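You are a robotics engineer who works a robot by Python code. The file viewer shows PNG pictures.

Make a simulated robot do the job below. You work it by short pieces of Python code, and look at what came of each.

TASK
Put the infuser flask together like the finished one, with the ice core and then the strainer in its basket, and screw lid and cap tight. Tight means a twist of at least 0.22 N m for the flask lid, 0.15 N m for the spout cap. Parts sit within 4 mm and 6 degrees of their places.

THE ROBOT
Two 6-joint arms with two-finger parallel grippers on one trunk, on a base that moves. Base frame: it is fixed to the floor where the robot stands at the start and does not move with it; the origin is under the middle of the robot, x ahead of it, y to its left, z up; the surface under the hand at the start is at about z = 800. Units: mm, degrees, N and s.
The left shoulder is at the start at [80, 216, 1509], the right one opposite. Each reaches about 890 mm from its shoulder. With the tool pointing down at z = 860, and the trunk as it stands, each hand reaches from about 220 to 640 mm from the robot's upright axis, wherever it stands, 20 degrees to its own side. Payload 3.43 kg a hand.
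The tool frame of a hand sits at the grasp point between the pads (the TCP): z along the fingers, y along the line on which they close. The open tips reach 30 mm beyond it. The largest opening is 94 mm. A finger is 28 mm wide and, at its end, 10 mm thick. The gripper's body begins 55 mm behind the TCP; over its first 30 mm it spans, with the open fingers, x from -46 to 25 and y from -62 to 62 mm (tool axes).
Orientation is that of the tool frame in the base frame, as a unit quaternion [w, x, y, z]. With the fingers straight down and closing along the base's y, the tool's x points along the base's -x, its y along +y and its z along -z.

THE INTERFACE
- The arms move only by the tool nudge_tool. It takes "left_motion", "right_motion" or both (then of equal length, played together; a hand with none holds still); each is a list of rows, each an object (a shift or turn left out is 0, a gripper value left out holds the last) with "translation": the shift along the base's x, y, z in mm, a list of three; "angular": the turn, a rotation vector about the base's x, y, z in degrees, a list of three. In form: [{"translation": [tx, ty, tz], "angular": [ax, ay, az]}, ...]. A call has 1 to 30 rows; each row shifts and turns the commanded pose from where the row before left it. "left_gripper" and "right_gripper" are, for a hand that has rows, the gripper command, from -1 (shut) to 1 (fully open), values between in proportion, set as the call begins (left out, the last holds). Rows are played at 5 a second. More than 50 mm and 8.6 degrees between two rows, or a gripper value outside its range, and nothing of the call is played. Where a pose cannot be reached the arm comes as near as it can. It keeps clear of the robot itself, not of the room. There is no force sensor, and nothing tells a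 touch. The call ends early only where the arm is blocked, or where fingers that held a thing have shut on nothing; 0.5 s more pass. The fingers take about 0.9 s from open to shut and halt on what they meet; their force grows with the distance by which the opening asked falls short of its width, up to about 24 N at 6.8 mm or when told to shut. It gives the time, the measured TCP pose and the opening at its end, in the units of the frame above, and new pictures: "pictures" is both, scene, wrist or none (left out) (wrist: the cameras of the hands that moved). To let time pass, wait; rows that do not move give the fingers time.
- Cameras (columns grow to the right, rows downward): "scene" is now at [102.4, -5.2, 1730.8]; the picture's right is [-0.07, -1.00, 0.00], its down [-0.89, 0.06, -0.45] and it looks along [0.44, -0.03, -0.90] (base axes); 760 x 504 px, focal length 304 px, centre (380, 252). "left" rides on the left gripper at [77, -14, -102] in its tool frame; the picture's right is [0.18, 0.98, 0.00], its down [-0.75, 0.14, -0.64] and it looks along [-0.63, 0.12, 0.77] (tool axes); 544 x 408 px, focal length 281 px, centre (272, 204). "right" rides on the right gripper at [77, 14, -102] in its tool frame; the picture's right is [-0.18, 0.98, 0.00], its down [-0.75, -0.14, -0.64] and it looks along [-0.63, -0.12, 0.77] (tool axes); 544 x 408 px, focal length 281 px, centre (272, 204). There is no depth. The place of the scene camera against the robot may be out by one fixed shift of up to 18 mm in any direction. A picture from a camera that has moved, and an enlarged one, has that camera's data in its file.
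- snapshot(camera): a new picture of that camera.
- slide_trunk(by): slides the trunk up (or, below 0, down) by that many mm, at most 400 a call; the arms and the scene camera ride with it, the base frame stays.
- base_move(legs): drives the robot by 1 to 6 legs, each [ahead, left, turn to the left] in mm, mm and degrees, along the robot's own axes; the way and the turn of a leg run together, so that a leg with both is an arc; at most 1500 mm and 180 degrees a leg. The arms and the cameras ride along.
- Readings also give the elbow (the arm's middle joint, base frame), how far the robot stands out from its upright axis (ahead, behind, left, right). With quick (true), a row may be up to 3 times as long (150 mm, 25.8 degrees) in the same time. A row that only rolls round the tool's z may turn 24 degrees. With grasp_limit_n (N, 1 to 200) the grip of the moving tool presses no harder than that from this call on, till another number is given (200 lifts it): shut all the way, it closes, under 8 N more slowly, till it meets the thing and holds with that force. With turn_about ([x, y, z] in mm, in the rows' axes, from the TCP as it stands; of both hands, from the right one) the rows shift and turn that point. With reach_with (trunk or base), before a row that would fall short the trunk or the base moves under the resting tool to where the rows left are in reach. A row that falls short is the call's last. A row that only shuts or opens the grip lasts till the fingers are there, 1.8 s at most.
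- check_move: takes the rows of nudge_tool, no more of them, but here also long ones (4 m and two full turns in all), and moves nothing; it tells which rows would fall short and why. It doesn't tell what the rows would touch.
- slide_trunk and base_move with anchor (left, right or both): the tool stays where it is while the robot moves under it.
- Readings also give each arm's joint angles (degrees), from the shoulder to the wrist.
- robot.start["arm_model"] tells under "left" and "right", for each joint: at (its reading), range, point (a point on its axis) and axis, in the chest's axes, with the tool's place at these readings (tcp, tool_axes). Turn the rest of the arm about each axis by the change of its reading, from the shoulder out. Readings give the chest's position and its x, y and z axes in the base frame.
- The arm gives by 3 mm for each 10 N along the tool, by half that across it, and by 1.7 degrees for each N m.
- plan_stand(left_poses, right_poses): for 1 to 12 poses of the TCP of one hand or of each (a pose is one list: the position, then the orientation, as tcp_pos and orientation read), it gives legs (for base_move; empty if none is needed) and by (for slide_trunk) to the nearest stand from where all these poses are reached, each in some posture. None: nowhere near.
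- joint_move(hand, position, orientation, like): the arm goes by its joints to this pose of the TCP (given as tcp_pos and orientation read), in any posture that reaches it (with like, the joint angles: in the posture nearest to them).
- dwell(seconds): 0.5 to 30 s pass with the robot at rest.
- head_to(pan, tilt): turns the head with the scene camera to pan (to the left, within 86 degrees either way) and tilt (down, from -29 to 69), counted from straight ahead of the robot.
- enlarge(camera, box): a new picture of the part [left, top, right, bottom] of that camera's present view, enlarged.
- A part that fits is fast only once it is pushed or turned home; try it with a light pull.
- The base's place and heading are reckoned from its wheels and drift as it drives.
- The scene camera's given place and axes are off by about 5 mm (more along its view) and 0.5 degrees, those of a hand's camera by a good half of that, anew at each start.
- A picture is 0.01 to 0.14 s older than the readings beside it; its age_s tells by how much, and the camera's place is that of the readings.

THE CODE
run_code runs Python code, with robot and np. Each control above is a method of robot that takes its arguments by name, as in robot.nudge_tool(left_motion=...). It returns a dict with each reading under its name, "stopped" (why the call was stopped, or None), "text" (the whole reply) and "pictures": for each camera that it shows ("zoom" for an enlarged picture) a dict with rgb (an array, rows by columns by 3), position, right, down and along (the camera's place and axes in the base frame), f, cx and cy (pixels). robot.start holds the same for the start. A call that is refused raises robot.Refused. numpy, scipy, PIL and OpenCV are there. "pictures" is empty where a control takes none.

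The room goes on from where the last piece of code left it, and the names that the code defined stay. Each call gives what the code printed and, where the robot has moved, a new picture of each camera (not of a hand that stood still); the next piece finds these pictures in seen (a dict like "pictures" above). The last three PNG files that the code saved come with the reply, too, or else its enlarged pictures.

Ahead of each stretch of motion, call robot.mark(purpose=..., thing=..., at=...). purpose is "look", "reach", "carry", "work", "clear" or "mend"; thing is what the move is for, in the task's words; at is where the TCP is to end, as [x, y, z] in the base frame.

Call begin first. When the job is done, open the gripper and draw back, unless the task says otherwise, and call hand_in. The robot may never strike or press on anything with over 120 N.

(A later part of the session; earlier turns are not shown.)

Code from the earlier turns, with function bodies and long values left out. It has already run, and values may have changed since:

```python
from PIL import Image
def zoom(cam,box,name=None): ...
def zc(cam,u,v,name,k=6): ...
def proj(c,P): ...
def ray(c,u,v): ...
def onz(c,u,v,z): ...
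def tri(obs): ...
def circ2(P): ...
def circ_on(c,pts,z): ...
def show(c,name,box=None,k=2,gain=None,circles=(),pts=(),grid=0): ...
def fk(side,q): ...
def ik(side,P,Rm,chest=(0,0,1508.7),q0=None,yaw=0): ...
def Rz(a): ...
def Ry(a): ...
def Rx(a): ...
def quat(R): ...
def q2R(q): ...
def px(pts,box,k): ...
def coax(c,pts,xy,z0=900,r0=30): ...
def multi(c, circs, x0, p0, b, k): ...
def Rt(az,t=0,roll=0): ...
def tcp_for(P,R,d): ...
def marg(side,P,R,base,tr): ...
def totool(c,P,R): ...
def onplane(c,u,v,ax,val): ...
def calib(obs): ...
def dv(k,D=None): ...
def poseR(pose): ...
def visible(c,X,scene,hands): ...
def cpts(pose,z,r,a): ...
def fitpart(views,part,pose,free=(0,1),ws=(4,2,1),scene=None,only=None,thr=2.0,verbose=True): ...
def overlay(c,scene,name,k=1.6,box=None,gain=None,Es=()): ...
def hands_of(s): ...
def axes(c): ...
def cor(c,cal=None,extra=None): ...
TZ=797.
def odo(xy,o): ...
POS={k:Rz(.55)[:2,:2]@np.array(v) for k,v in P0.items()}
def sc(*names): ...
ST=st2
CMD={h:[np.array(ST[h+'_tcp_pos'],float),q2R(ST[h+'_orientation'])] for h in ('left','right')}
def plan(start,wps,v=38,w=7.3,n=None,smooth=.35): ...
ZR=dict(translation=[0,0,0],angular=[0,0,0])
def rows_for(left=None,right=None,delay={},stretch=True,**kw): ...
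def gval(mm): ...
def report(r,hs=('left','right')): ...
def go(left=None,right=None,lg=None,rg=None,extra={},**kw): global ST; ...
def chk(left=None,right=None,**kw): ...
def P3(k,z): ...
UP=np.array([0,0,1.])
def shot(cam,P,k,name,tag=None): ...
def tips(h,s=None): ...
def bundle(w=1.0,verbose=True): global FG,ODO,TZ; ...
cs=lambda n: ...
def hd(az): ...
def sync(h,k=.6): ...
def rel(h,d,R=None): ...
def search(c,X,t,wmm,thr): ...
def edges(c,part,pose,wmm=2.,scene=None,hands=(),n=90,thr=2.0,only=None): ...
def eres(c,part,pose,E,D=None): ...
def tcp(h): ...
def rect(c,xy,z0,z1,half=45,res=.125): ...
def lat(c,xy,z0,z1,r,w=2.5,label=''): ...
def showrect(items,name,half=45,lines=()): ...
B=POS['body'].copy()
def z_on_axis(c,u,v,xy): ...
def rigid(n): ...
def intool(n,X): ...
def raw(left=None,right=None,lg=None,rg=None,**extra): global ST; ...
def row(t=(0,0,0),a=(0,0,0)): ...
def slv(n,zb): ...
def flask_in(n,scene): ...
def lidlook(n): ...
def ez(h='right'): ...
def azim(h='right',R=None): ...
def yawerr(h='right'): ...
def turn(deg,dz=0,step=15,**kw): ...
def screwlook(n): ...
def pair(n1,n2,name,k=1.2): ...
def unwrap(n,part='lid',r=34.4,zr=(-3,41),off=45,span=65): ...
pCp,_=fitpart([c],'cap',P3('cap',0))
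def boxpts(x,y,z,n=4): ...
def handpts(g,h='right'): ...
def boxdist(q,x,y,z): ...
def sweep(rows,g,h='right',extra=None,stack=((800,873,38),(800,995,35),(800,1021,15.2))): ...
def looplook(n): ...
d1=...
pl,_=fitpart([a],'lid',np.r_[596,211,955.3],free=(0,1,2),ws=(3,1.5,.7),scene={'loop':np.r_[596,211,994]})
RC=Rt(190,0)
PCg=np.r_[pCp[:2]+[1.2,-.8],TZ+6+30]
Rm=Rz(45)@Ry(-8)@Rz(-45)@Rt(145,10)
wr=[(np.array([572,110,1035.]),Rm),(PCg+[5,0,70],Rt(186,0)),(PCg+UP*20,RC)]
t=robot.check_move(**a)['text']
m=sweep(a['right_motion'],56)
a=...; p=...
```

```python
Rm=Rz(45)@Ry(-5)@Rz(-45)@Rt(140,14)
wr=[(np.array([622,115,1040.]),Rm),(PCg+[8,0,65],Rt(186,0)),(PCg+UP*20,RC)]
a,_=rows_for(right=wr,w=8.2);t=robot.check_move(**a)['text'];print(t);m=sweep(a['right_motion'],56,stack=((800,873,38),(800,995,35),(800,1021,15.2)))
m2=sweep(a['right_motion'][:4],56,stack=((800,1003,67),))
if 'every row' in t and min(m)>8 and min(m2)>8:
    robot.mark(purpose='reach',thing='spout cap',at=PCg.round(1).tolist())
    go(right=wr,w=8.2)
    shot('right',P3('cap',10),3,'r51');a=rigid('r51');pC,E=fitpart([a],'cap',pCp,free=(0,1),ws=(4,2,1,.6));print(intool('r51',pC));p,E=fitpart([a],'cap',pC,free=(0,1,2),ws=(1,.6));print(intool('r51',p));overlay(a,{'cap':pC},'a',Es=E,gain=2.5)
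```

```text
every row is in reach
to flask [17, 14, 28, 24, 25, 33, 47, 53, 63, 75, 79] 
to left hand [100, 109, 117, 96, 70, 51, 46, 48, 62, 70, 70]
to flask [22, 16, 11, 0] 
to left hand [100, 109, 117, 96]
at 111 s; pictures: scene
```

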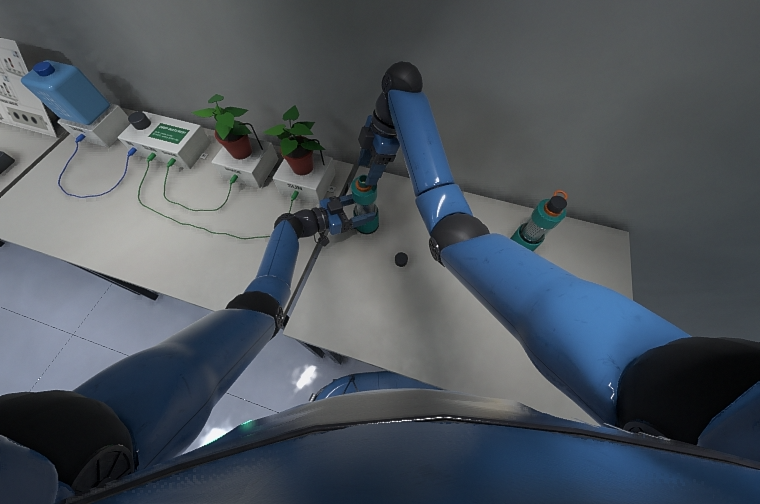

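```python
Rm=Rz(45)@Ry(-8)@Rz(-45)@Rt(142,13)
wr=[(np.array([620,84,1035.]),Rm),(PCg+[8,-2,65],Rt(186,0)),(PCg+UP*20,RC)]
a,_=rows_for(right=wr,w=8.2);t=robot.check_move(**a)['text'];print(t);m=sweep(a['right_motion'],56,stack=((800,1003,67),(800,1021,15.2)))
if 'every row' in t and min(m)>8:
    robot.mark(purpose='reach',thing='spout cap',at=PCg.round(1).tolist())
    go(right=wr,w=8.2)
    shot('right',P3('cap',10),3,'r51');a=rigid('r51');pC,E=fitpart([a],'cap',pCp,free=(0,1),ws=(4,2,1,.6));print(intool('r51',pC));p,E=fitpart([a],'cap',pC,free=(0,1,2),ws=(1,.6));print(intool('r51',p));overlay(a,{'cap':pC},'a',Es=E,gain=2.5)
```

```text
every row is in reach
to flask [17, 14, 15, 15, 15, 17, 21, 30, 32, 37, 44, 48] 
to left hand [100, 108, 118, 121, 101, 76, 61, 57, 58, 68, 70, 70]
right [503.1  71.5 858.9] err [-1.12  0.75  0.31] [-0.35  0.08  0.1 ] gap 56.1 q [-16.7, 11.9, 0.0, 85.1, -0.2, -97.3, -150.8]
t 114.1 chest [13.5, -31.8, 1408.9] stopped None
{"right joints allow a turn about the tool's z of": [320.0, -20.0]}
cap [505.5   72.82 802.59   0.     0.  ] n [87] med 0.13
[ 2.74 -1.21 56.3 ]
cap [506.36  72.82 803.85   0.     0.  ] n [90] med 0.05
[ 3.58 -1.05 55.04]
at 114 s; pictures: scene, right, a.png
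```

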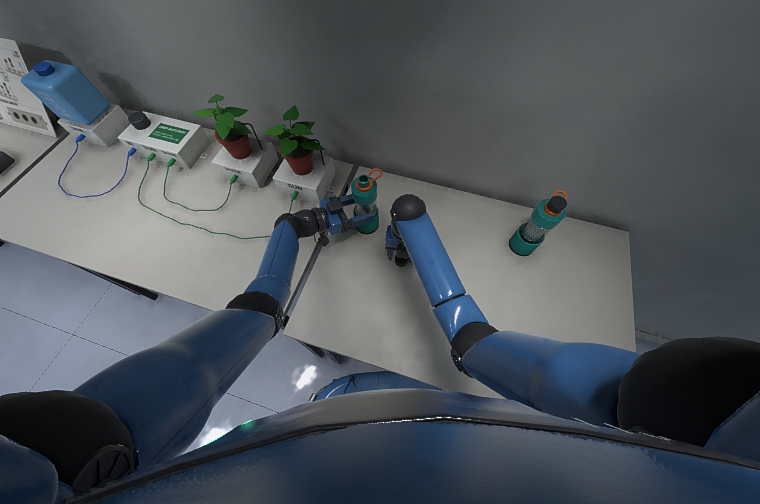

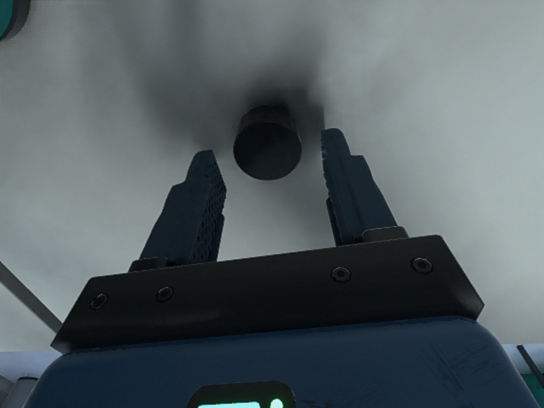

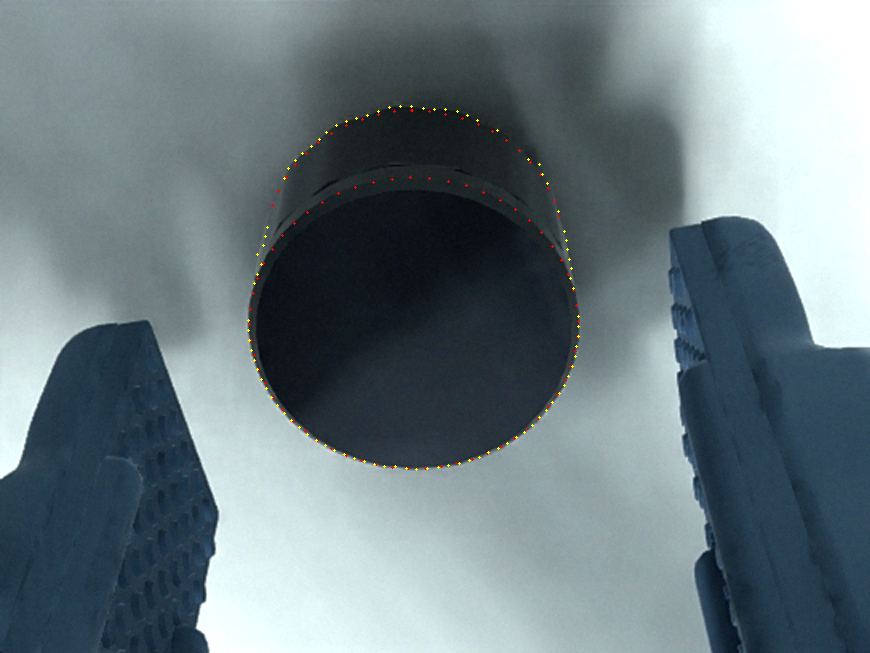

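```python
go(right=[rel('right',RC@[3.0,-1.3,19.6])],v=12)
shot('right',P3('cap',10),3,'r52');p,E=fitpart([rigid('r52')],'cap',tcp('right')-UP*36,free=(0,1,2),ws=(3,1.5,.6));t=intool('r52',p);print(t)
if np.linalg.norm(t-[0,0,36])<3.5:
    raw(right=[row(RC@[t[0],t[1]-.3,0]*.6)]+[ZR]*3,rg=0)
    shot('right',P3('cap',10),3,'r53');p,E=fitpart([rigid('r53')],'cap',tcp('right')-UP*36,free=(0,1,2),ws=(2,1,.6));TC=intool('r53',p);print(TC)
    RC2=Rt(208,0);PCh=np.r_[596.2,211.2,1026.5]-RC2@TC
    Rm=Rz(40)@Ry(-9)@Rz(-40)@Rt(200,0)
    wr=[rel('right',[8,4,70]),(np.array([560,120,1040.]),Rm),(PCh+[-2,-30,5],Rz(40)@Ry(-2)@Rz(-40)@RC2),(PCh,RC2)]
    a,_=rows_for(right=wr,w=8.2);tx=robot.check_move(**a)['text'];print(tx);m=sweep(a['right_motion'],40,extra=cpts([0,0,0],0,20,np.linspace(0,6.28,16))+TC)
    if 'every row' in tx and min(m)>3 and 36<ST['right_finger_gap']<40:
        robot.mark(purpose='carry',thing='spout cap',at=(PCh-UP*18).round(1).tolist())
        go(right=wr,w=8.2,v=34)
        def caplook(n):
            X=tcp('right')+q2R(ST['right_orientation'])@TC
            shot('right',X-UP*12,2.2,'r'+n);c=shot('scene',np.r_[B,1005],6,'s'+n);a=rigid('r'+n)
            p,E=fitpart([a],'cap',X,free=(0,1,2),ws=(1,.6));print('cap tool',intool('r'+n,p))
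            g=np.r_[596.2,211.8,955.5]
            pl,E2=fitpart([a],'lid',g,free=(0,1,2),ws=(4,2,.7),scene={'cap':X,'loop':g+UP*38.5},only=[0,1,100]);print('right cam: spout - cap',pl[:3]-X)
            overlay(a,{'cap':X,'lid':pl},'b',Es=E+E2)
            pl2,_=fitpart([c],'lid',np.r_[B,954.8],ws=(1.5,.7),scene={'cap':X});p2,E=fitpart([c],'cap',pl2[:3]+X-pl[:3],ws=(2,1,.7));print('scene: spout - cap',pl2[:3]-p2[:3])
            showrect([(a,pl[:2],950,1060),(c,B,950,1060)],'a',half=45,lines=(15.1,19.5))
            return pl[:3]-X,pl2[:3]-p2[:3]
        d1,d2=caplook('54')
```

```text
right [506.4  71.9 838.8] err [-0.55 -0.65 -0.19] [-0.25  0.21  0.1 ] gap 56.1 q [-16.5, 12.6, 0.0, 80.7, -0.1, -93.6, -150.9]
t 115.2 chest [13.6, -31.8, 1408.9] stopped None
{"right joints allow a turn about the tool's z of": [320.0, -20.0]}
cap [505.84  71.75 802.76   0.     0.  ] n [93] med 0.06
[-0.42 -0.08 36.04]
right [505.3  73.6 838.6] err [-1.36  0.87 -0.39] [-0.25  0.21  0.1 ] gap 37.6 q [-16.6, 12.5, 0.0, 80.9, -0.1, -93.7, -150.8]
t 116.5 chest [13.6, -31.9, 1408.9] stopped None
{"right joints allow a turn about the tool's z of": [320.0, -20.0]}
cap [505.89  73.25 803.62   0.     0.  ] n [46] med 0.06
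[ 0.67  0.32 34.98]
right hand would fall short: row 8 (row 8: joint 5 at its end (1 is at the shoulder); short by 28.0 mm and 4.0 degrees; another posture of the arm reaches the last pose; with reach_with the robot looks for a place from which the rows are in reach)
to flask [76, 72, 64, 55, 49, 32, 24, 9, 6, 6] 
to left hand [65, 65, 70, 57, 57, 73, 94, 93, 85, 80]
at 117 s; pictures: scene, right, 415_zoom.png, 418_zoom.png
```

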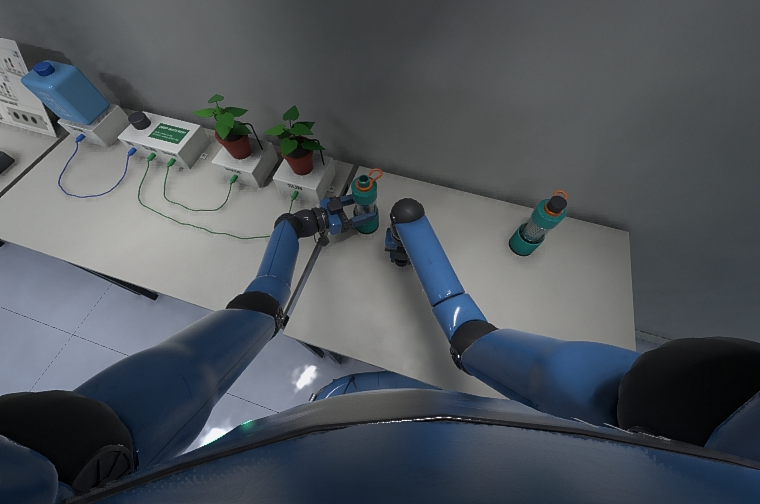

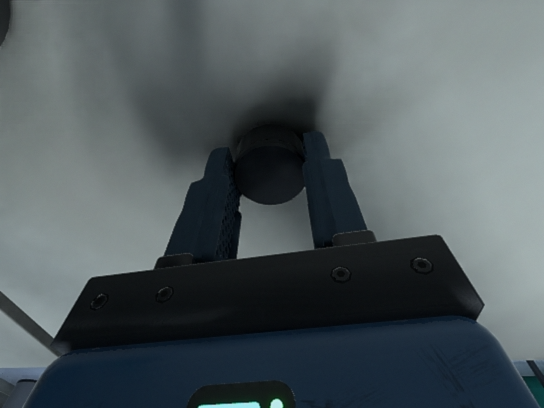

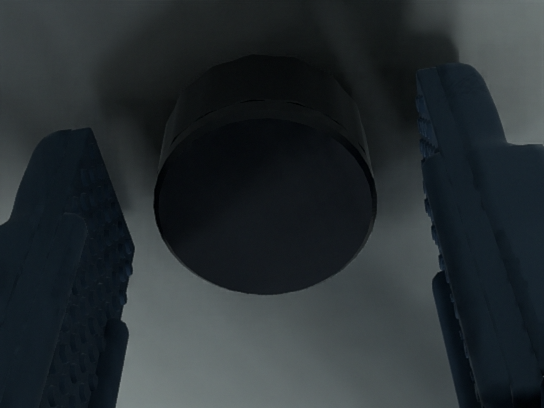

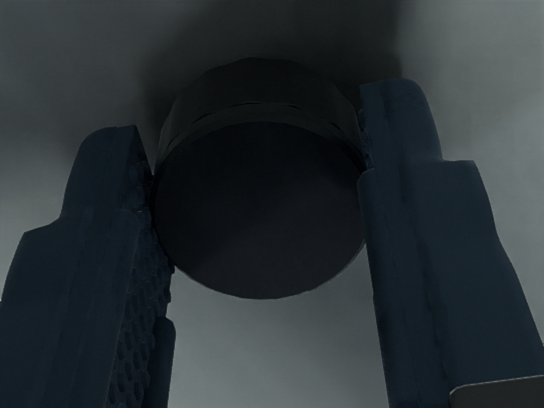

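```python
p,E=fitpart([rigid('r53')],'cap',tcp('right')-UP*35.7,free=(0,1),ws=(2,1,.6));TC=intool('r53',p);print(TC)
PCh=np.r_[596.2,211.2,1026.5]-RC2@TC
Rm=Rz(35)@Ry(-6)@Rz(-35)@Rt(197,0)
wr=[rel('right',[22,4,65]),(np.array([630,115,1042.]),Rm),(PCh+[14,-26,3],Rz(40)@Ry(-2)@Rz(-40)@Rt(205,0)),(PCh,RC2)]
a,_=rows_for(right=wr,w=8.2,v=34);tx=robot.check_move(**a)['text'];print(tx);m=sweep(a['right_motion'],40,extra=cpts([0,0,0],0,20,np.linspace(0,6.28,16))+TC,stack=((800,1003,67),(800,1021,15.2)))
def caplook(n):
    X=tcp('right')+q2R(ST['right_orientation'])@TC
    shot('right',X-UP*12,2.2,'r'+n);c=shot('scene',np.r_[B,1005],6,'s'+n);a=rigid('r'+n)
    p,E=fitpart([a],'cap',X,free=(0,1,2),ws=(1,.6));print('cap tool',intool('r'+n,p))
    g=np.r_[596.2,211.8,955.5]
    pl,E2=fitpart([a],'lid',g,free=(0,1,2),ws=(4,2,.7),scene={'cap':X,'loop':g+UP*38.5},only=[0,1,100]);print('right cam: spout - cap',pl[:3]-X)
    overlay(a,{'cap':X,'lid':pl},'b',Es=E+E2)
    pl2,_=fitpart([c],'lid',np.r_[B,954.8],ws=(1.5,.7),scene={'cap':X});p2,E=fitpart([c],'cap',pl2[:3]+X-pl[:3],ws=(2,1,.7));print('scene: spout - cap',pl2[:3]-p2[:3])
    showrect([(a,pl[:2],950,1060),(c,B,950,1060)],'a',half=45,lines=(15.1,19.5))
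    return pl[:3]-X,pl2[:3]-p2[:3]
if 'every row' in tx and min(m)>3:
    robot.mark(purpose='carry',thing='spout cap',at=(PCh-UP*18).round(1).tolist())
    go(right=wr,w=8.2,v=34)
    d1,d2=caplook('54')
```

```text
cap [505.4   73.35 802.9    0.     0.  ] n [46] med 0.1
[ 0.2   0.13 35.7 ]
every row is in reach
to flask [43, 35, 26, 13, 8, 8, 4, 0, 6, 8, 5, 6] 
to left hand [64, 61, 63, 51, 47, 53, 70, 92, 110, 100, 86, 81]
at 117 s; pictures: scene
```

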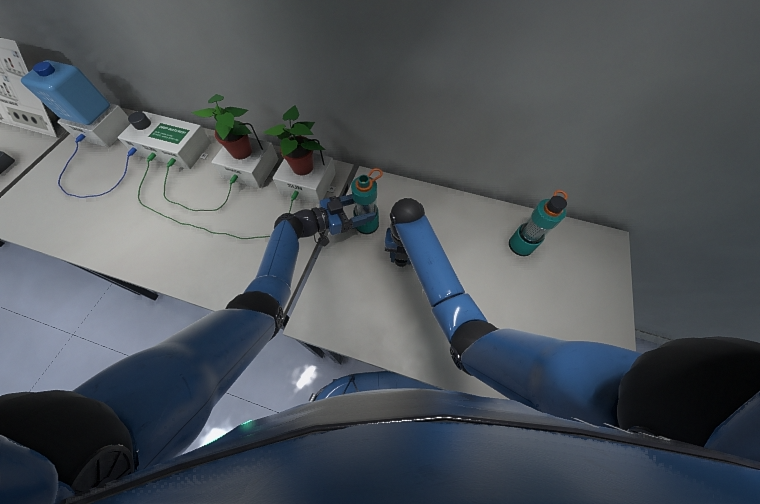

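```python
Rm=Rz(32)@Ry(-10)@Rz(-32)@Rt(195,0)
wr=[rel('right',[22,0,65]),(np.array([628,85,1052.]),Rm),(PCh+[14,-28,4],Rz(40)@Ry(-3)@Rz(-40)@Rt(205,0)),(PCh,RC2)]
a,_=rows_for(right=wr,w=8.2,v=34);tx=robot.check_move(**a)['text'];print(tx);m=sweep(a['right_motion'],40,extra=cpts([0,0,0],0,20,np.linspace(0,6.28,16))+TC,stack=((800,1003,67),(800,1021,15.2)))
if 'every row' in tx and min(m)>3:
    robot.mark(purpose='carry',thing='spout cap',at=(PCh-UP*18).round(1).tolist())
    go(right=wr,w=8.2,v=34)
    d1,d2=caplook('54')
```

```text
every row is in reach
to flask [43, 38, 31, 23, 21, 28, 27, 27, 23, 20, 10, 7, 6] 
to left hand [64, 62, 66, 61, 59, 68, 85, 107, 124, 120, 102, 86, 81]
right [ 595.3  211.4 1062.6] err [-0.66  0.18  0.4 ] [-0.14  0.08 -0.12] gap 37.6 q [-21.5, 45.4, 0.0, 67.1, -0.1, -112.5, -163.8]
t 119.5 chest [13.6, -31.8, 1408.9] stopped None
{"right joints allow a turn about the tool's z of": [330.0, 0.0]}
cap [ 595.84  211.29 1027.37    0.      0.  ] n [46] med 0.07
cap tool [ 0.51  0.3  35.23]
lid [595.51 213.18 955.58   0.     0.  ] n [103] med 0.14
right cam: spout - cap [  0.01   1.89 -71.32]
lid [592.8  211.31 954.8    0.     0.  ] n [160] med 0.16
cap [ 592.84  209.54 1026.12    0.      0.  ] n [49] med 0.11
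scene: spout - cap [ -0.04   1.77 -71.32]
at 120 s; pictures: scene, right, b.png, a.png
```

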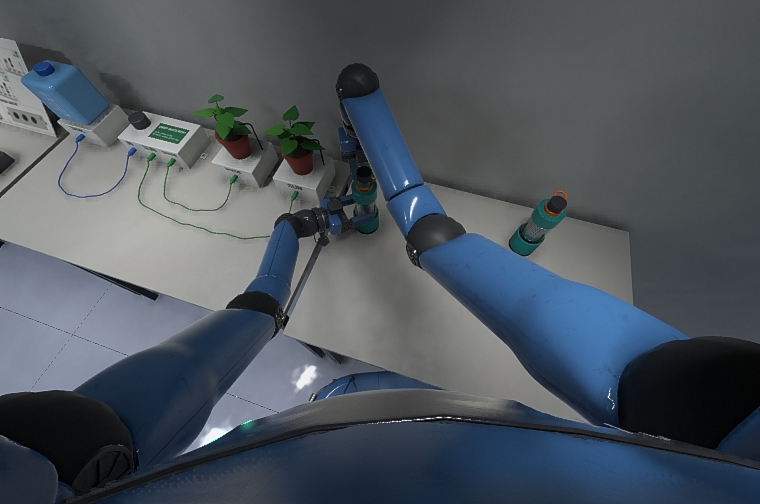

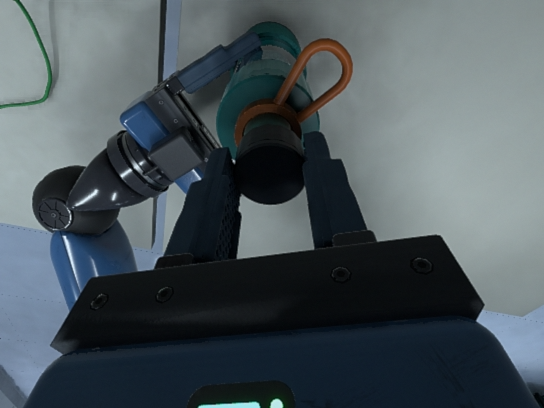

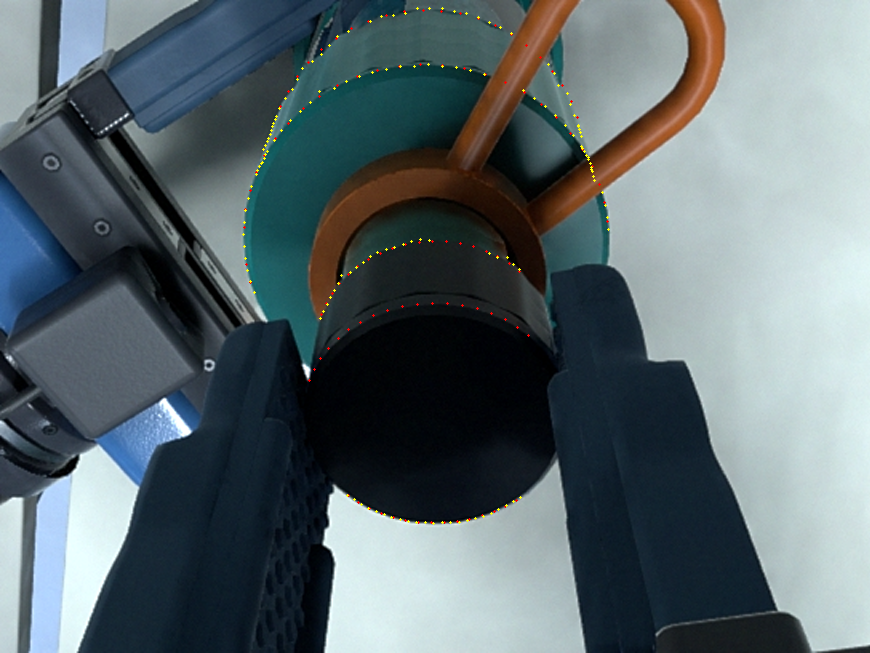

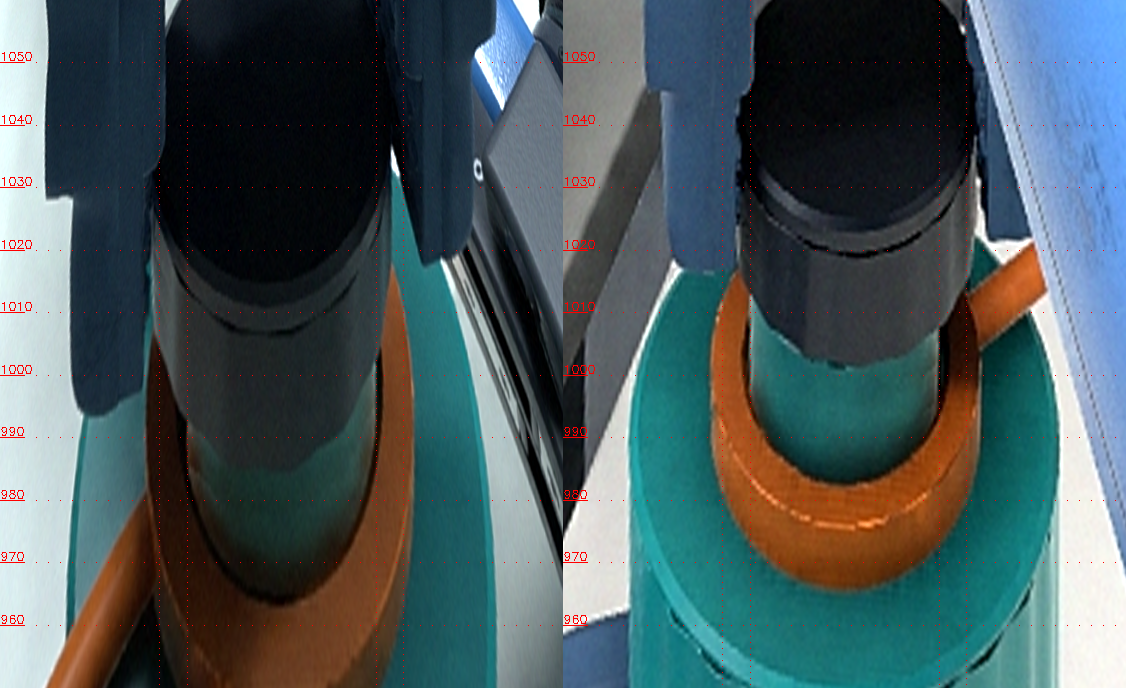

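```python
raw(right=[row([0,1.2,-2]),row([0,.5,-2])])
d1,d2=caplook('55');d=(d1+d2)/2
if np.linalg.norm(d[:2])<1.3:
    for i,dz in enumerate([6,5,3,2.5,2.5]):
        raw(right=[row([*(d[:2]*.7*(i==0)),-dz*.35]),row([0,0,-dz*.65])])
        if ez()>1.5 or ST['stopped']: break
    d1,d2=caplook('56')
```

```text
right [ 596.4  213.4 1058. ] err [ 0.44  0.48 -0.2 ] [-0.03  0.11 -0.12] gap 37.6 q [-21.6, 45.5, 0.0, 66.1, 0.0, -111.6, -163.7]
t 120.3 chest [13.7, -31.9, 1408.9] stopped None
{"right joints allow a turn about the tool's z of": [330.0, 0.0]}
cap [ 597.13  213.4  1023.03    0.      0.  ] n [42] med 0.06
cap tool [ 0.72  0.36 34.97]
lid [595.84 213.19 954.66   0.     0.  ] n [100] med 0.15
right cam: spout - cap [ -0.73  -0.17 -67.64]
lid [592.79 211.37 954.8    0.     0.  ] n [147] med 0.12
cap [ 592.8   211.52 1022.44    0.      0.  ] n [49] med 0.1
scene: spout - cap [ -0.02  -0.14 -67.64]
right [ 596.7  213.6 1051.9] err [ 1.01  0.79 -0.3 ] [-0.03  0.11 -0.12] gap 37.6 q [-21.6, 45.2, 0.0, 65.6, 0.0, -110.8, -163.6]
t 121.1 chest [13.7, -31.8, 1408.9] stopped None
{"right joints allow a turn about the tool's z of": [330.0, 0.0]}
right [ 594.9  213.2 1047.3] err [-0.79  0.39  0.1 ] [-0.03  0.11 -0.12] gap 37.6 q [-21.6, 44.8, 0.0, 65.4, 0.0, -110.3, -163.7]
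t 121.8 chest [13.7, -31.8, 1408.9] stopped None
{"right joints allow a turn about the tool's z of": [330.0, 0.0]}
right [ 596.4  213.1 1044.3] err [0.71 0.29 0.1 ] [-0.14  0.08 -0.12] gap 37.6 q [-21.6, 44.8, 0.0, 64.9, -0.1, -109.8, -163.7]
t 122.5 chest [13.5, -31.8, 1408.9] stopped None
{"right joints allow a turn about the tool's z of": [330.0, 0.0]}
right [ 596.4  213.3 1044.2] err [0.71 0.49 2.5 ] [-0.14  0.08 -0.12] gap 37.6 q [-21.6, 44.9, 0.0, 64.8, -0.1, -109.7, -163.7]
t 122.9 chest [13.3, -31.9, 1409.0] stopped None
{"right joints allow a turn about the tool's z of": [330.0, 0.0]}
cap [ 597.02  213.23 1009.01    0.      0.  ] n [52] med 0.05
cap tool [ 0.6   0.3  35.19]
lid [596.22 213.28 953.87   0.     0.  ] n [94] med 0.12
right cam: spout - cap [ -0.37   0.09 -54.63]
lid [592.79 211.54 954.8    0.     0.  ] n [129] med 0.2
cap [ 592.05  211.2  1009.43    0.      0.  ] n [49] med 0.11
scene: spout - cap [  0.74   0.34 -54.63]
at 123 s; pictures: scene, right, b.png, a.png
```

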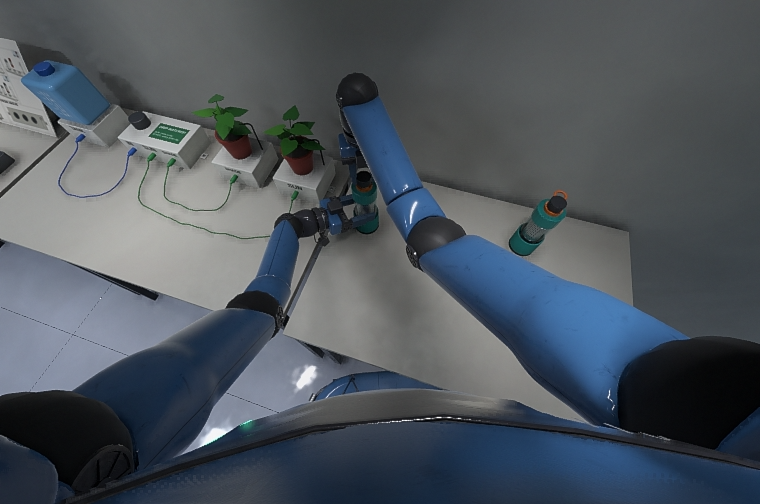

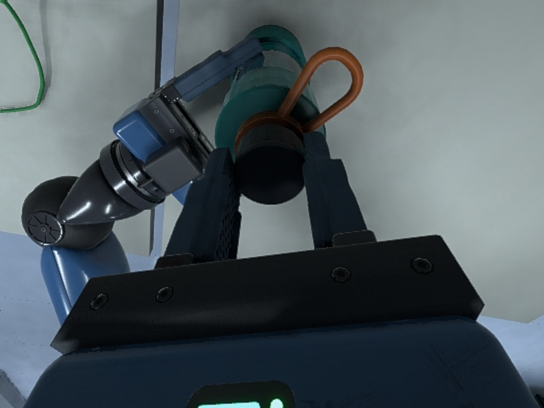

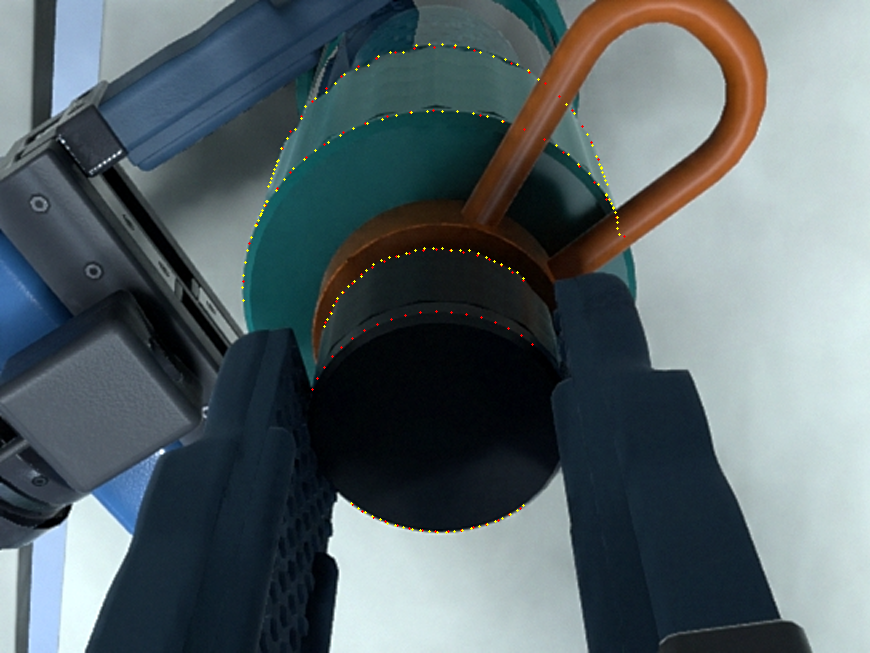

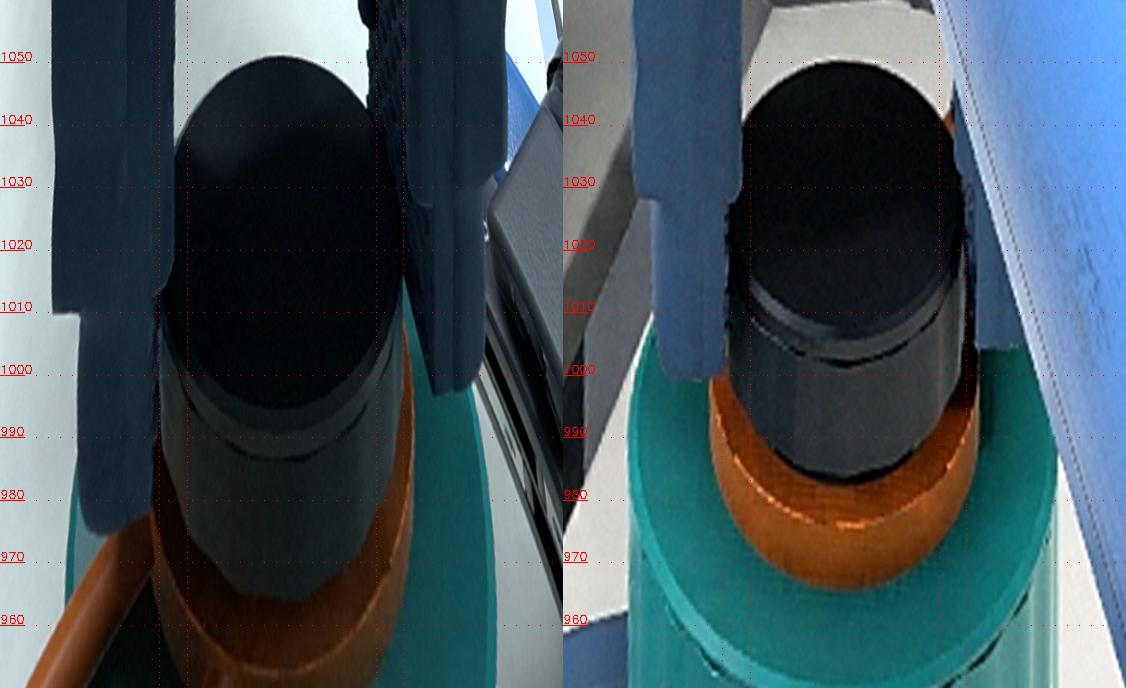

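```python
fitpart([cs('s2_fin')],'cap',np.r_[POS['fin'],1005],free=(2,),ws=(2,1,.6));fitpart([cs('s2_fin')],'loop',np.r_[POS['fin'],993.5],free=(2,),ws=(1,.6),only=[0,2],scene={'cap':np.r_[POS['fin'],1005]})
robot.mark(purpose='work',thing='spout cap (screw tight)',at=[595.5,212.5,1039.5])
def capshot(n):
    shot('right',tcp('right')-UP*28,3,'r'+n);shot('left',np.r_[B,905],2.5,'l'+n);return shot('scene',np.r_[B,1000],6,'s'+n)
capshot('57');L0=yawerr('left');print('left yaw at rest',L0)
for i,(deg,dz) in enumerate([(130,.3),(120,.9),(40,.5),(38,.3)]):
    turn(deg,dz=dz,step=18,**(dict(grasp_limit_n=20) if i==0 else {}))
    if yawerr()-(yawerr('left')-L0)>1.0 or ST['stopped']: break
c=capshot('58');pair('r57','r58','a');showrect([(cs('s57'),B,950,1060),(c,B,950,1060)],'c',half=45)
Image.fromarray(np.concatenate([unwrap(m,'cap',19.3,(-4,23),35.5) for m in ('r57','r58')],0)).save('b.png')
```

```text
cap [ 670.38 -263.43 1004.79    0.      0.  ] n [101] med 0.2
loop [ 670.38 -263.43  993.03    0.      0.  ] n [102] med 0.2
left yaw at rest -0.06255206059168694
right [ 595.6  213.6 1044.3] err [-0.09  0.79  2.9 ] [-0.47  0.21  0.23] gap 37.6 q [-21.7, 45.1, 0.0, 64.3, -0.2, -109.8, -34.1]
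t 124.9 chest [13.3, -32.1, 1408.9] stopped None
{"right joints allow a turn about the tool's z of": [200.0, -130.0]}
   yaw err R 0.23 L 0.17  z 1044.3 ez 2.9
right [ 595.3  213.5 1043.1] err [-0.39  0.69  2.6 ] [-0.13  0.3   0.06] gap 37.6 q [-21.7, 44.9, 0.0, 64.4, 0.0, -109.6, 86.3]
t 127.1 chest [13.3, -31.9, 1408.9] stopped None
{"right joints allow a turn about the tool's z of": [80.0, -250.0]}
   yaw err R 0.06 L 0.25  z 1043.1 ez 2.6
right [ 595.3  213.3 1042.7] err [-0.39  0.49  2.7 ] [-0.09  0.08  0.19] gap 37.6 q [-21.6, 44.7, 0.0, 64.6, 0.0, -109.5, 126.1]
t 128.0 chest [13.2, -31.7, 1408.9] stopped None
{"right joints allow a turn about the tool's z of": [40.0, -290.0]}
   yaw err R 0.19 L 0.05  z 1042.7 ez 2.7
right [ 595.4  213.1 1041.8] err [-0.29  0.29  2.1 ] [-0.16  0.04  0.26] gap 37.6 q [-21.7, 44.8, 0.0, 64.3, 0.0, -109.4, 164.0]
t 129.0 chest [13.4, -32.0, 1408.9] stopped None
{"right joints allow a turn about the tool's z of": [0.0, -330.0]}
   yaw err R 0.26 L -0.13  z 1041.8 ez 2.1
r57 [ 0.62  0.3  35.13]
r58 [ 0.65  0.34 35.17]
at 129 s; pictures: scene, right, a.png, c.png, b.png
```

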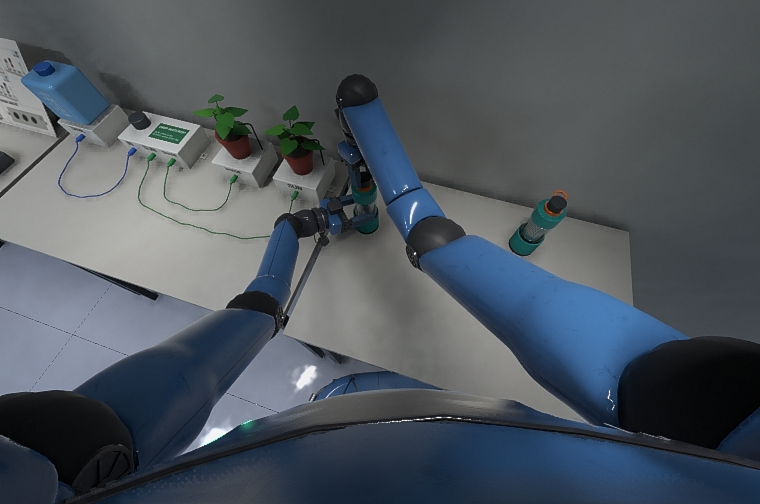

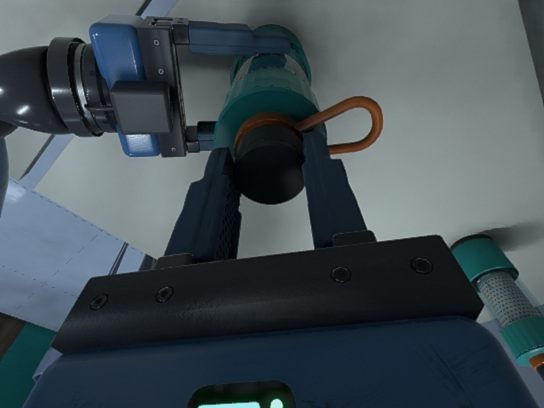

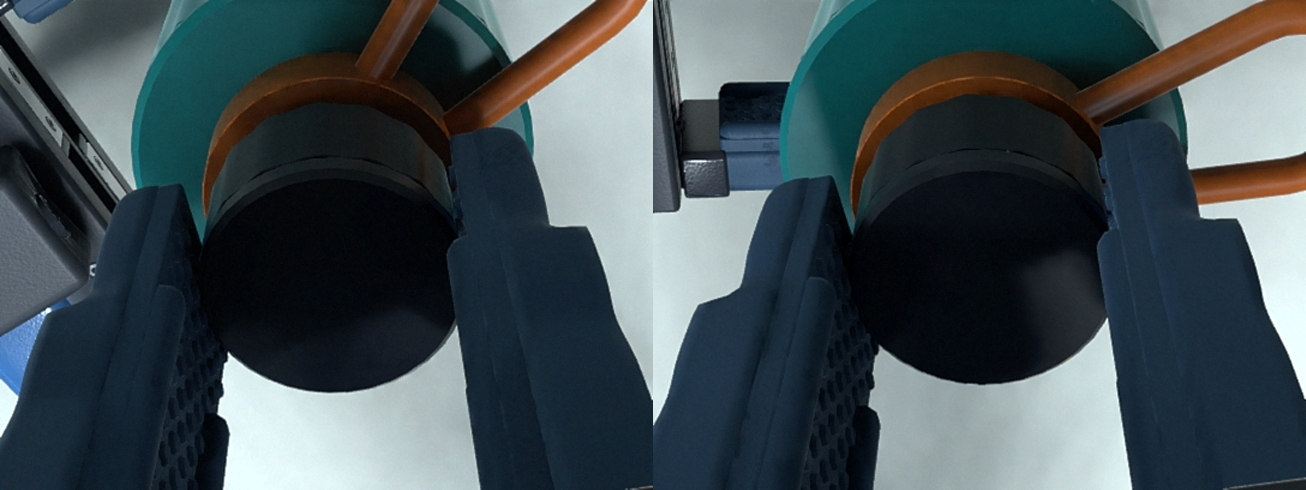

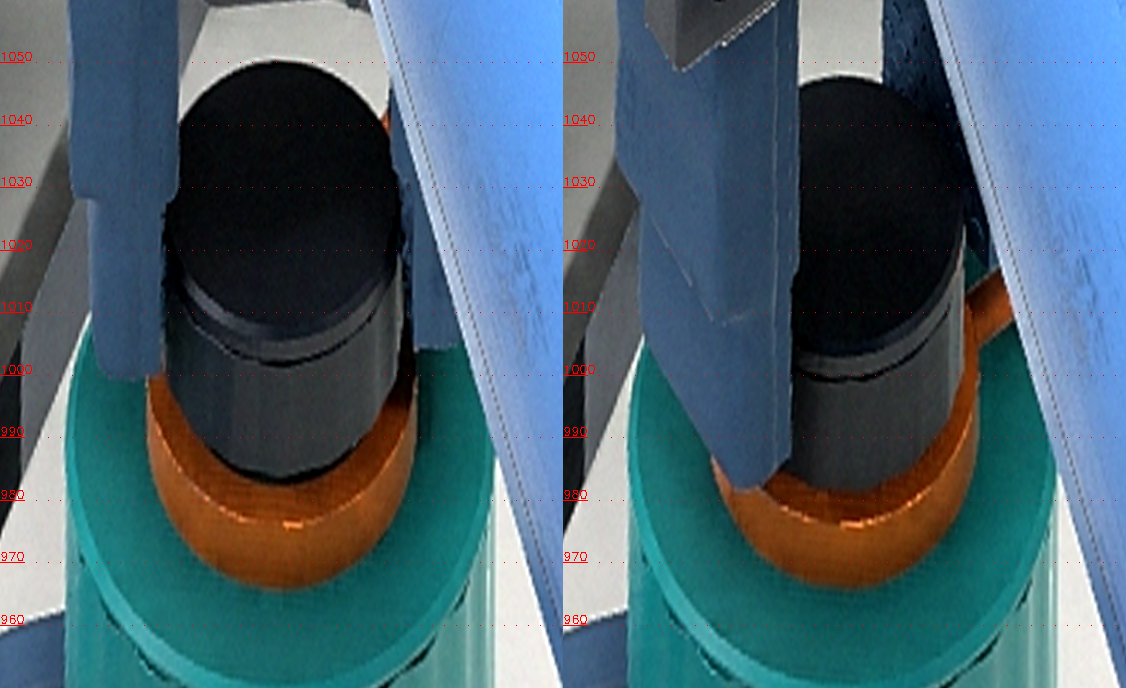

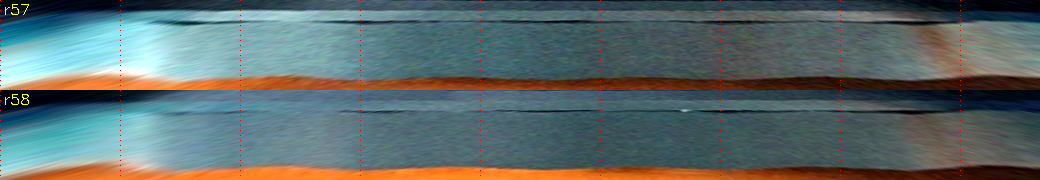

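```python
raw(right=[row([0,0,1]),row([0,0,1.2])]+[row(a=[0,0,a]) for a in [15]+[23.5]*11+[12]],rg=49)
shot('right',tcp('right')-UP*28,3,'r59');p,_=fitpart([rigid('r59')],'cap',tcp('right')-UP*35,free=(0,1,2),ws=(3,1.5,.7));t=intool('r59',p);print('cap in tool',t)
if np.linalg.norm(t[:2])<3.5 and 33<t[2]<37.5:
    d=CMD['right'][1]@[t[0]-.4,t[1]-.3,0]
    raw(right=[row(d*.5)]+[ZR]*3,rg=0)
    capshot('60');names=['r60'];print('yaw at rest',yawerr(),yawerr('left'))
    for i,(deg,dz) in enumerate([(110,1.5),(40,.4),(35,.3),(25,.2),(20,.2),(20,.1),(20,.1)]):
        turn(deg,dz=dz,step=16);n='61%d'%i;c=capshot(n);names.append('r'+n)
        if yawerr()-yawerr('left')>.85 or ST['stopped']: break
    pair('r60','r'+n,'a');showrect([(cs('s57'),B,950,1060),(c,B,950,1060)],'c',half=45)
    Image.fromarray(np.concatenate([unwrap(m,'cap',19.3,(-4,23),35.3) for m in names],0)).save('b.png')
```

```text
right [ 595.3  212.8 1042. ] err [-0.39 -0.01  0.1 ] [-0.01 -0.11  0.36] gap 49.0 q [-21.7, 44.6, 0.0, 64.8, -0.2, -109.5, -121.5]
t 132.7 chest [13.7, -31.8, 1408.9] stopped None
{"right joints allow a turn about the tool's z of": [290.0, -50.0]}
cap [ 596.34  211.46 1006.67    0.      0.  ] n [89] med 0.08
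cap in tool [ 1.26  1.06 35.34]
right [ 596.5  212.2 1043.1] err [ 0.48 -0.14  1.2 ] [-0.24 -0.08  0.14] gap 37.7 q [-21.6, 44.7, 0.0, 64.8, -0.2, -109.5, -121.6]
t 134.2 chest [13.6, -31.9, 1408.9] stopped None
{"right joints allow a turn about the tool's z of": [290.0, -50.0]}
yaw at rest 0.13624270199448285 0.019746384787328427
right [ 597.  212. 1041.] err [ 0.98 -0.34  0.6 ] [-0.21  0.41  0.04] gap 37.7 q [-21.5, 44.7, 0.0, 64.5, 0.1, -109.6, -11.4]
t 136.2 chest [13.3, -32.0, 1408.9] stopped None
{"right joints allow a turn about the tool's z of": [180.0, -160.0]}
   yaw err R 0.04 L 0.04  z 1041.0 ez 0.6
right [ 595.7  212.4 1041.5] err [-0.32  0.06  1.5 ] [-0.03  0.23  0.37] gap 37.7 q [-21.6, 44.7, 0.0, 64.6, 0.2, -109.5, 28.5]
t 137.2 chest [13.3, -31.9, 1408.9] stopped None
{"right joints allow a turn about the tool's z of": [140.0, -200.0]}
   yaw err R 0.37 L 0.08  z 1041.5 ez 1.5
right [ 595.8  212.6 1041.2] err [-0.22  0.26  1.5 ] [0.04 0.23 0.39] gap 37.7 q [-21.5, 44.7, 0.0, 64.5, 0.3, -109.4, 63.4]
t 138.2 chest [14.2, -31.8, 1407.6] stopped None
{"right joints allow a turn about the tool's z of": [100.0, -230.0]}
   yaw err R 0.39 L 0.15  z 1041.2 ez 1.5
right [ 595.9  212.8 1041. ] err [-0.12  0.46  1.5 ] [0.24 0.27 0.45] gap 37.7 q [-21.5, 44.7, 0.0, 64.5, 0.4, -109.3, 88.3]
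t 139.1 chest [14.2, -31.8, 1407.6] stopped None
{"right joints allow a turn about the tool's z of": [80.0, -260.0]}
   yaw err R 0.45 L 0.10  z 1041.0 ez 1.5
right [ 596.2  212.8 1040.2] err [0.18 0.46 0.9 ] [0.18 0.29 0.74] gap 38.5 q [-21.5, 44.6, 0.0, 64.5, 0.3, -109.3, 107.9]
t 139.8 chest [14.7, -31.7, 1407.6] stopped None
{"right joints allow a turn about the tool's z of": [60.0, -280.0]}
   yaw err R 0.74 L -0.31  z 1040.2 ez 0.9
r60 [ 0.42  0.26 35.86]
r610 [ 0.33  0.26 36.07]
r611 [ 0.44  0.32 35.88]
r612 [ 0.46  0.31 35.86]
r613 [ 0.41  0.27 35.89]
r614 [ 1.81  0.24 35.53]
at 140 s; pictures: scene, right, a.png, c.png, b.png
```

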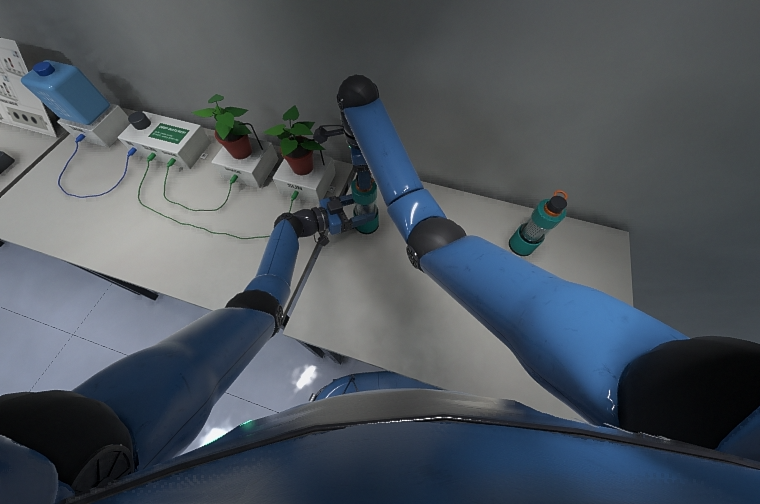

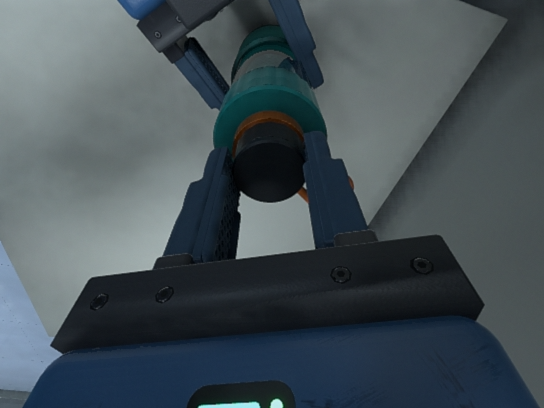

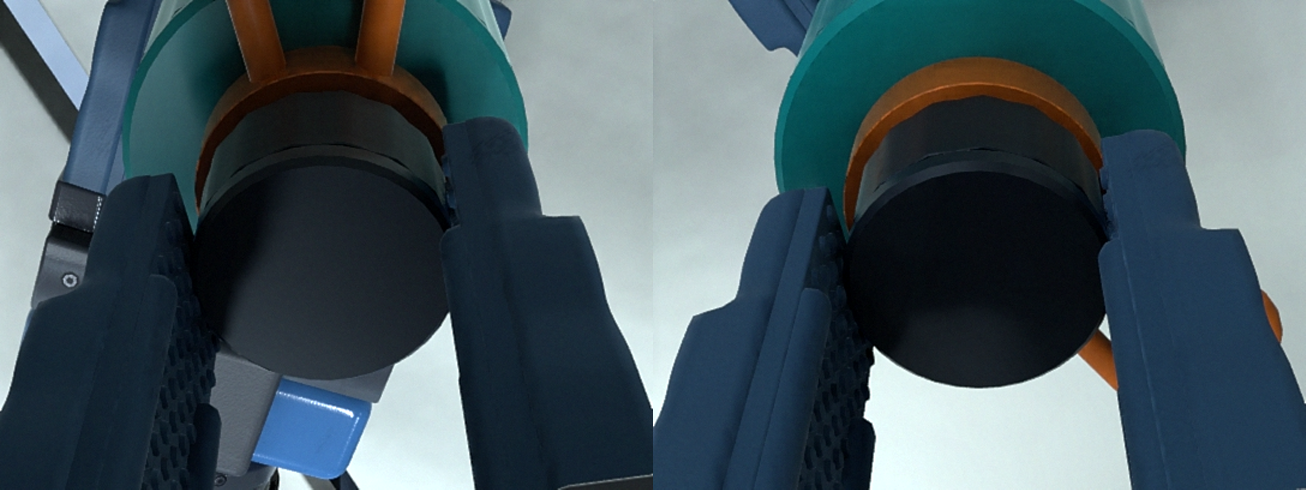

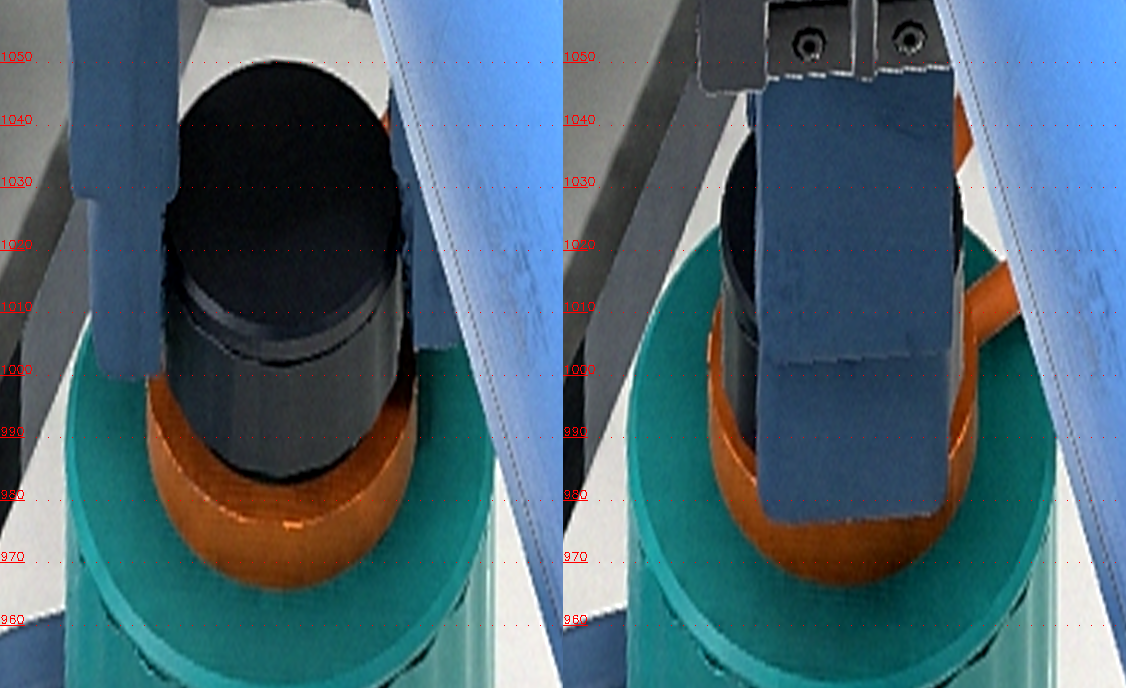

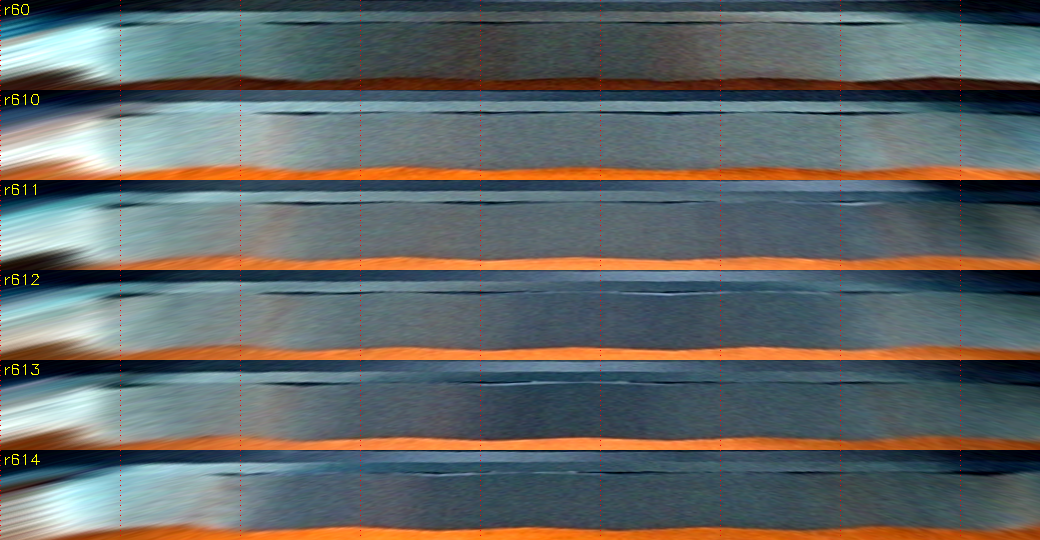

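```python
raw(right=[ZR,ZR,row(a=[0,0,-4]),row(a=[0,0,-3])],grasp_limit_n=200);print('yaw err',yawerr(),yawerr('left'))
capshot('62')
Image.fromarray(np.concatenate([unwrap(m,'cap',19.3,(-4,23),35.3) for m in ('r613','r614','r62')],0)).save('b.png');pair('r614','r62','a');pair('l60','l62','c')
```

```text
right [ 596.   212.8 1039.7] err [-0.02  0.46  0.4 ] [-0.03  0.16  0.72] gap 38.1 q [-21.6, 44.5, 0.0, 64.6, 0.1, -109.3, 115.2]
t 140.8 chest [14.7, -32.2, 1409.2] stopped None
{"right joints allow a turn about the tool's z of": [50.0, -280.0]}
yaw err 0.7177844953353119 -0.3056646312178785
r613 [ 0.41  0.27 35.89]
r614 [ 1.81  0.24 35.53]
r62 [ 1.82  0.34 35.03]
at 141 s; pictures: scene, right, b.png, a.png, c.png
```

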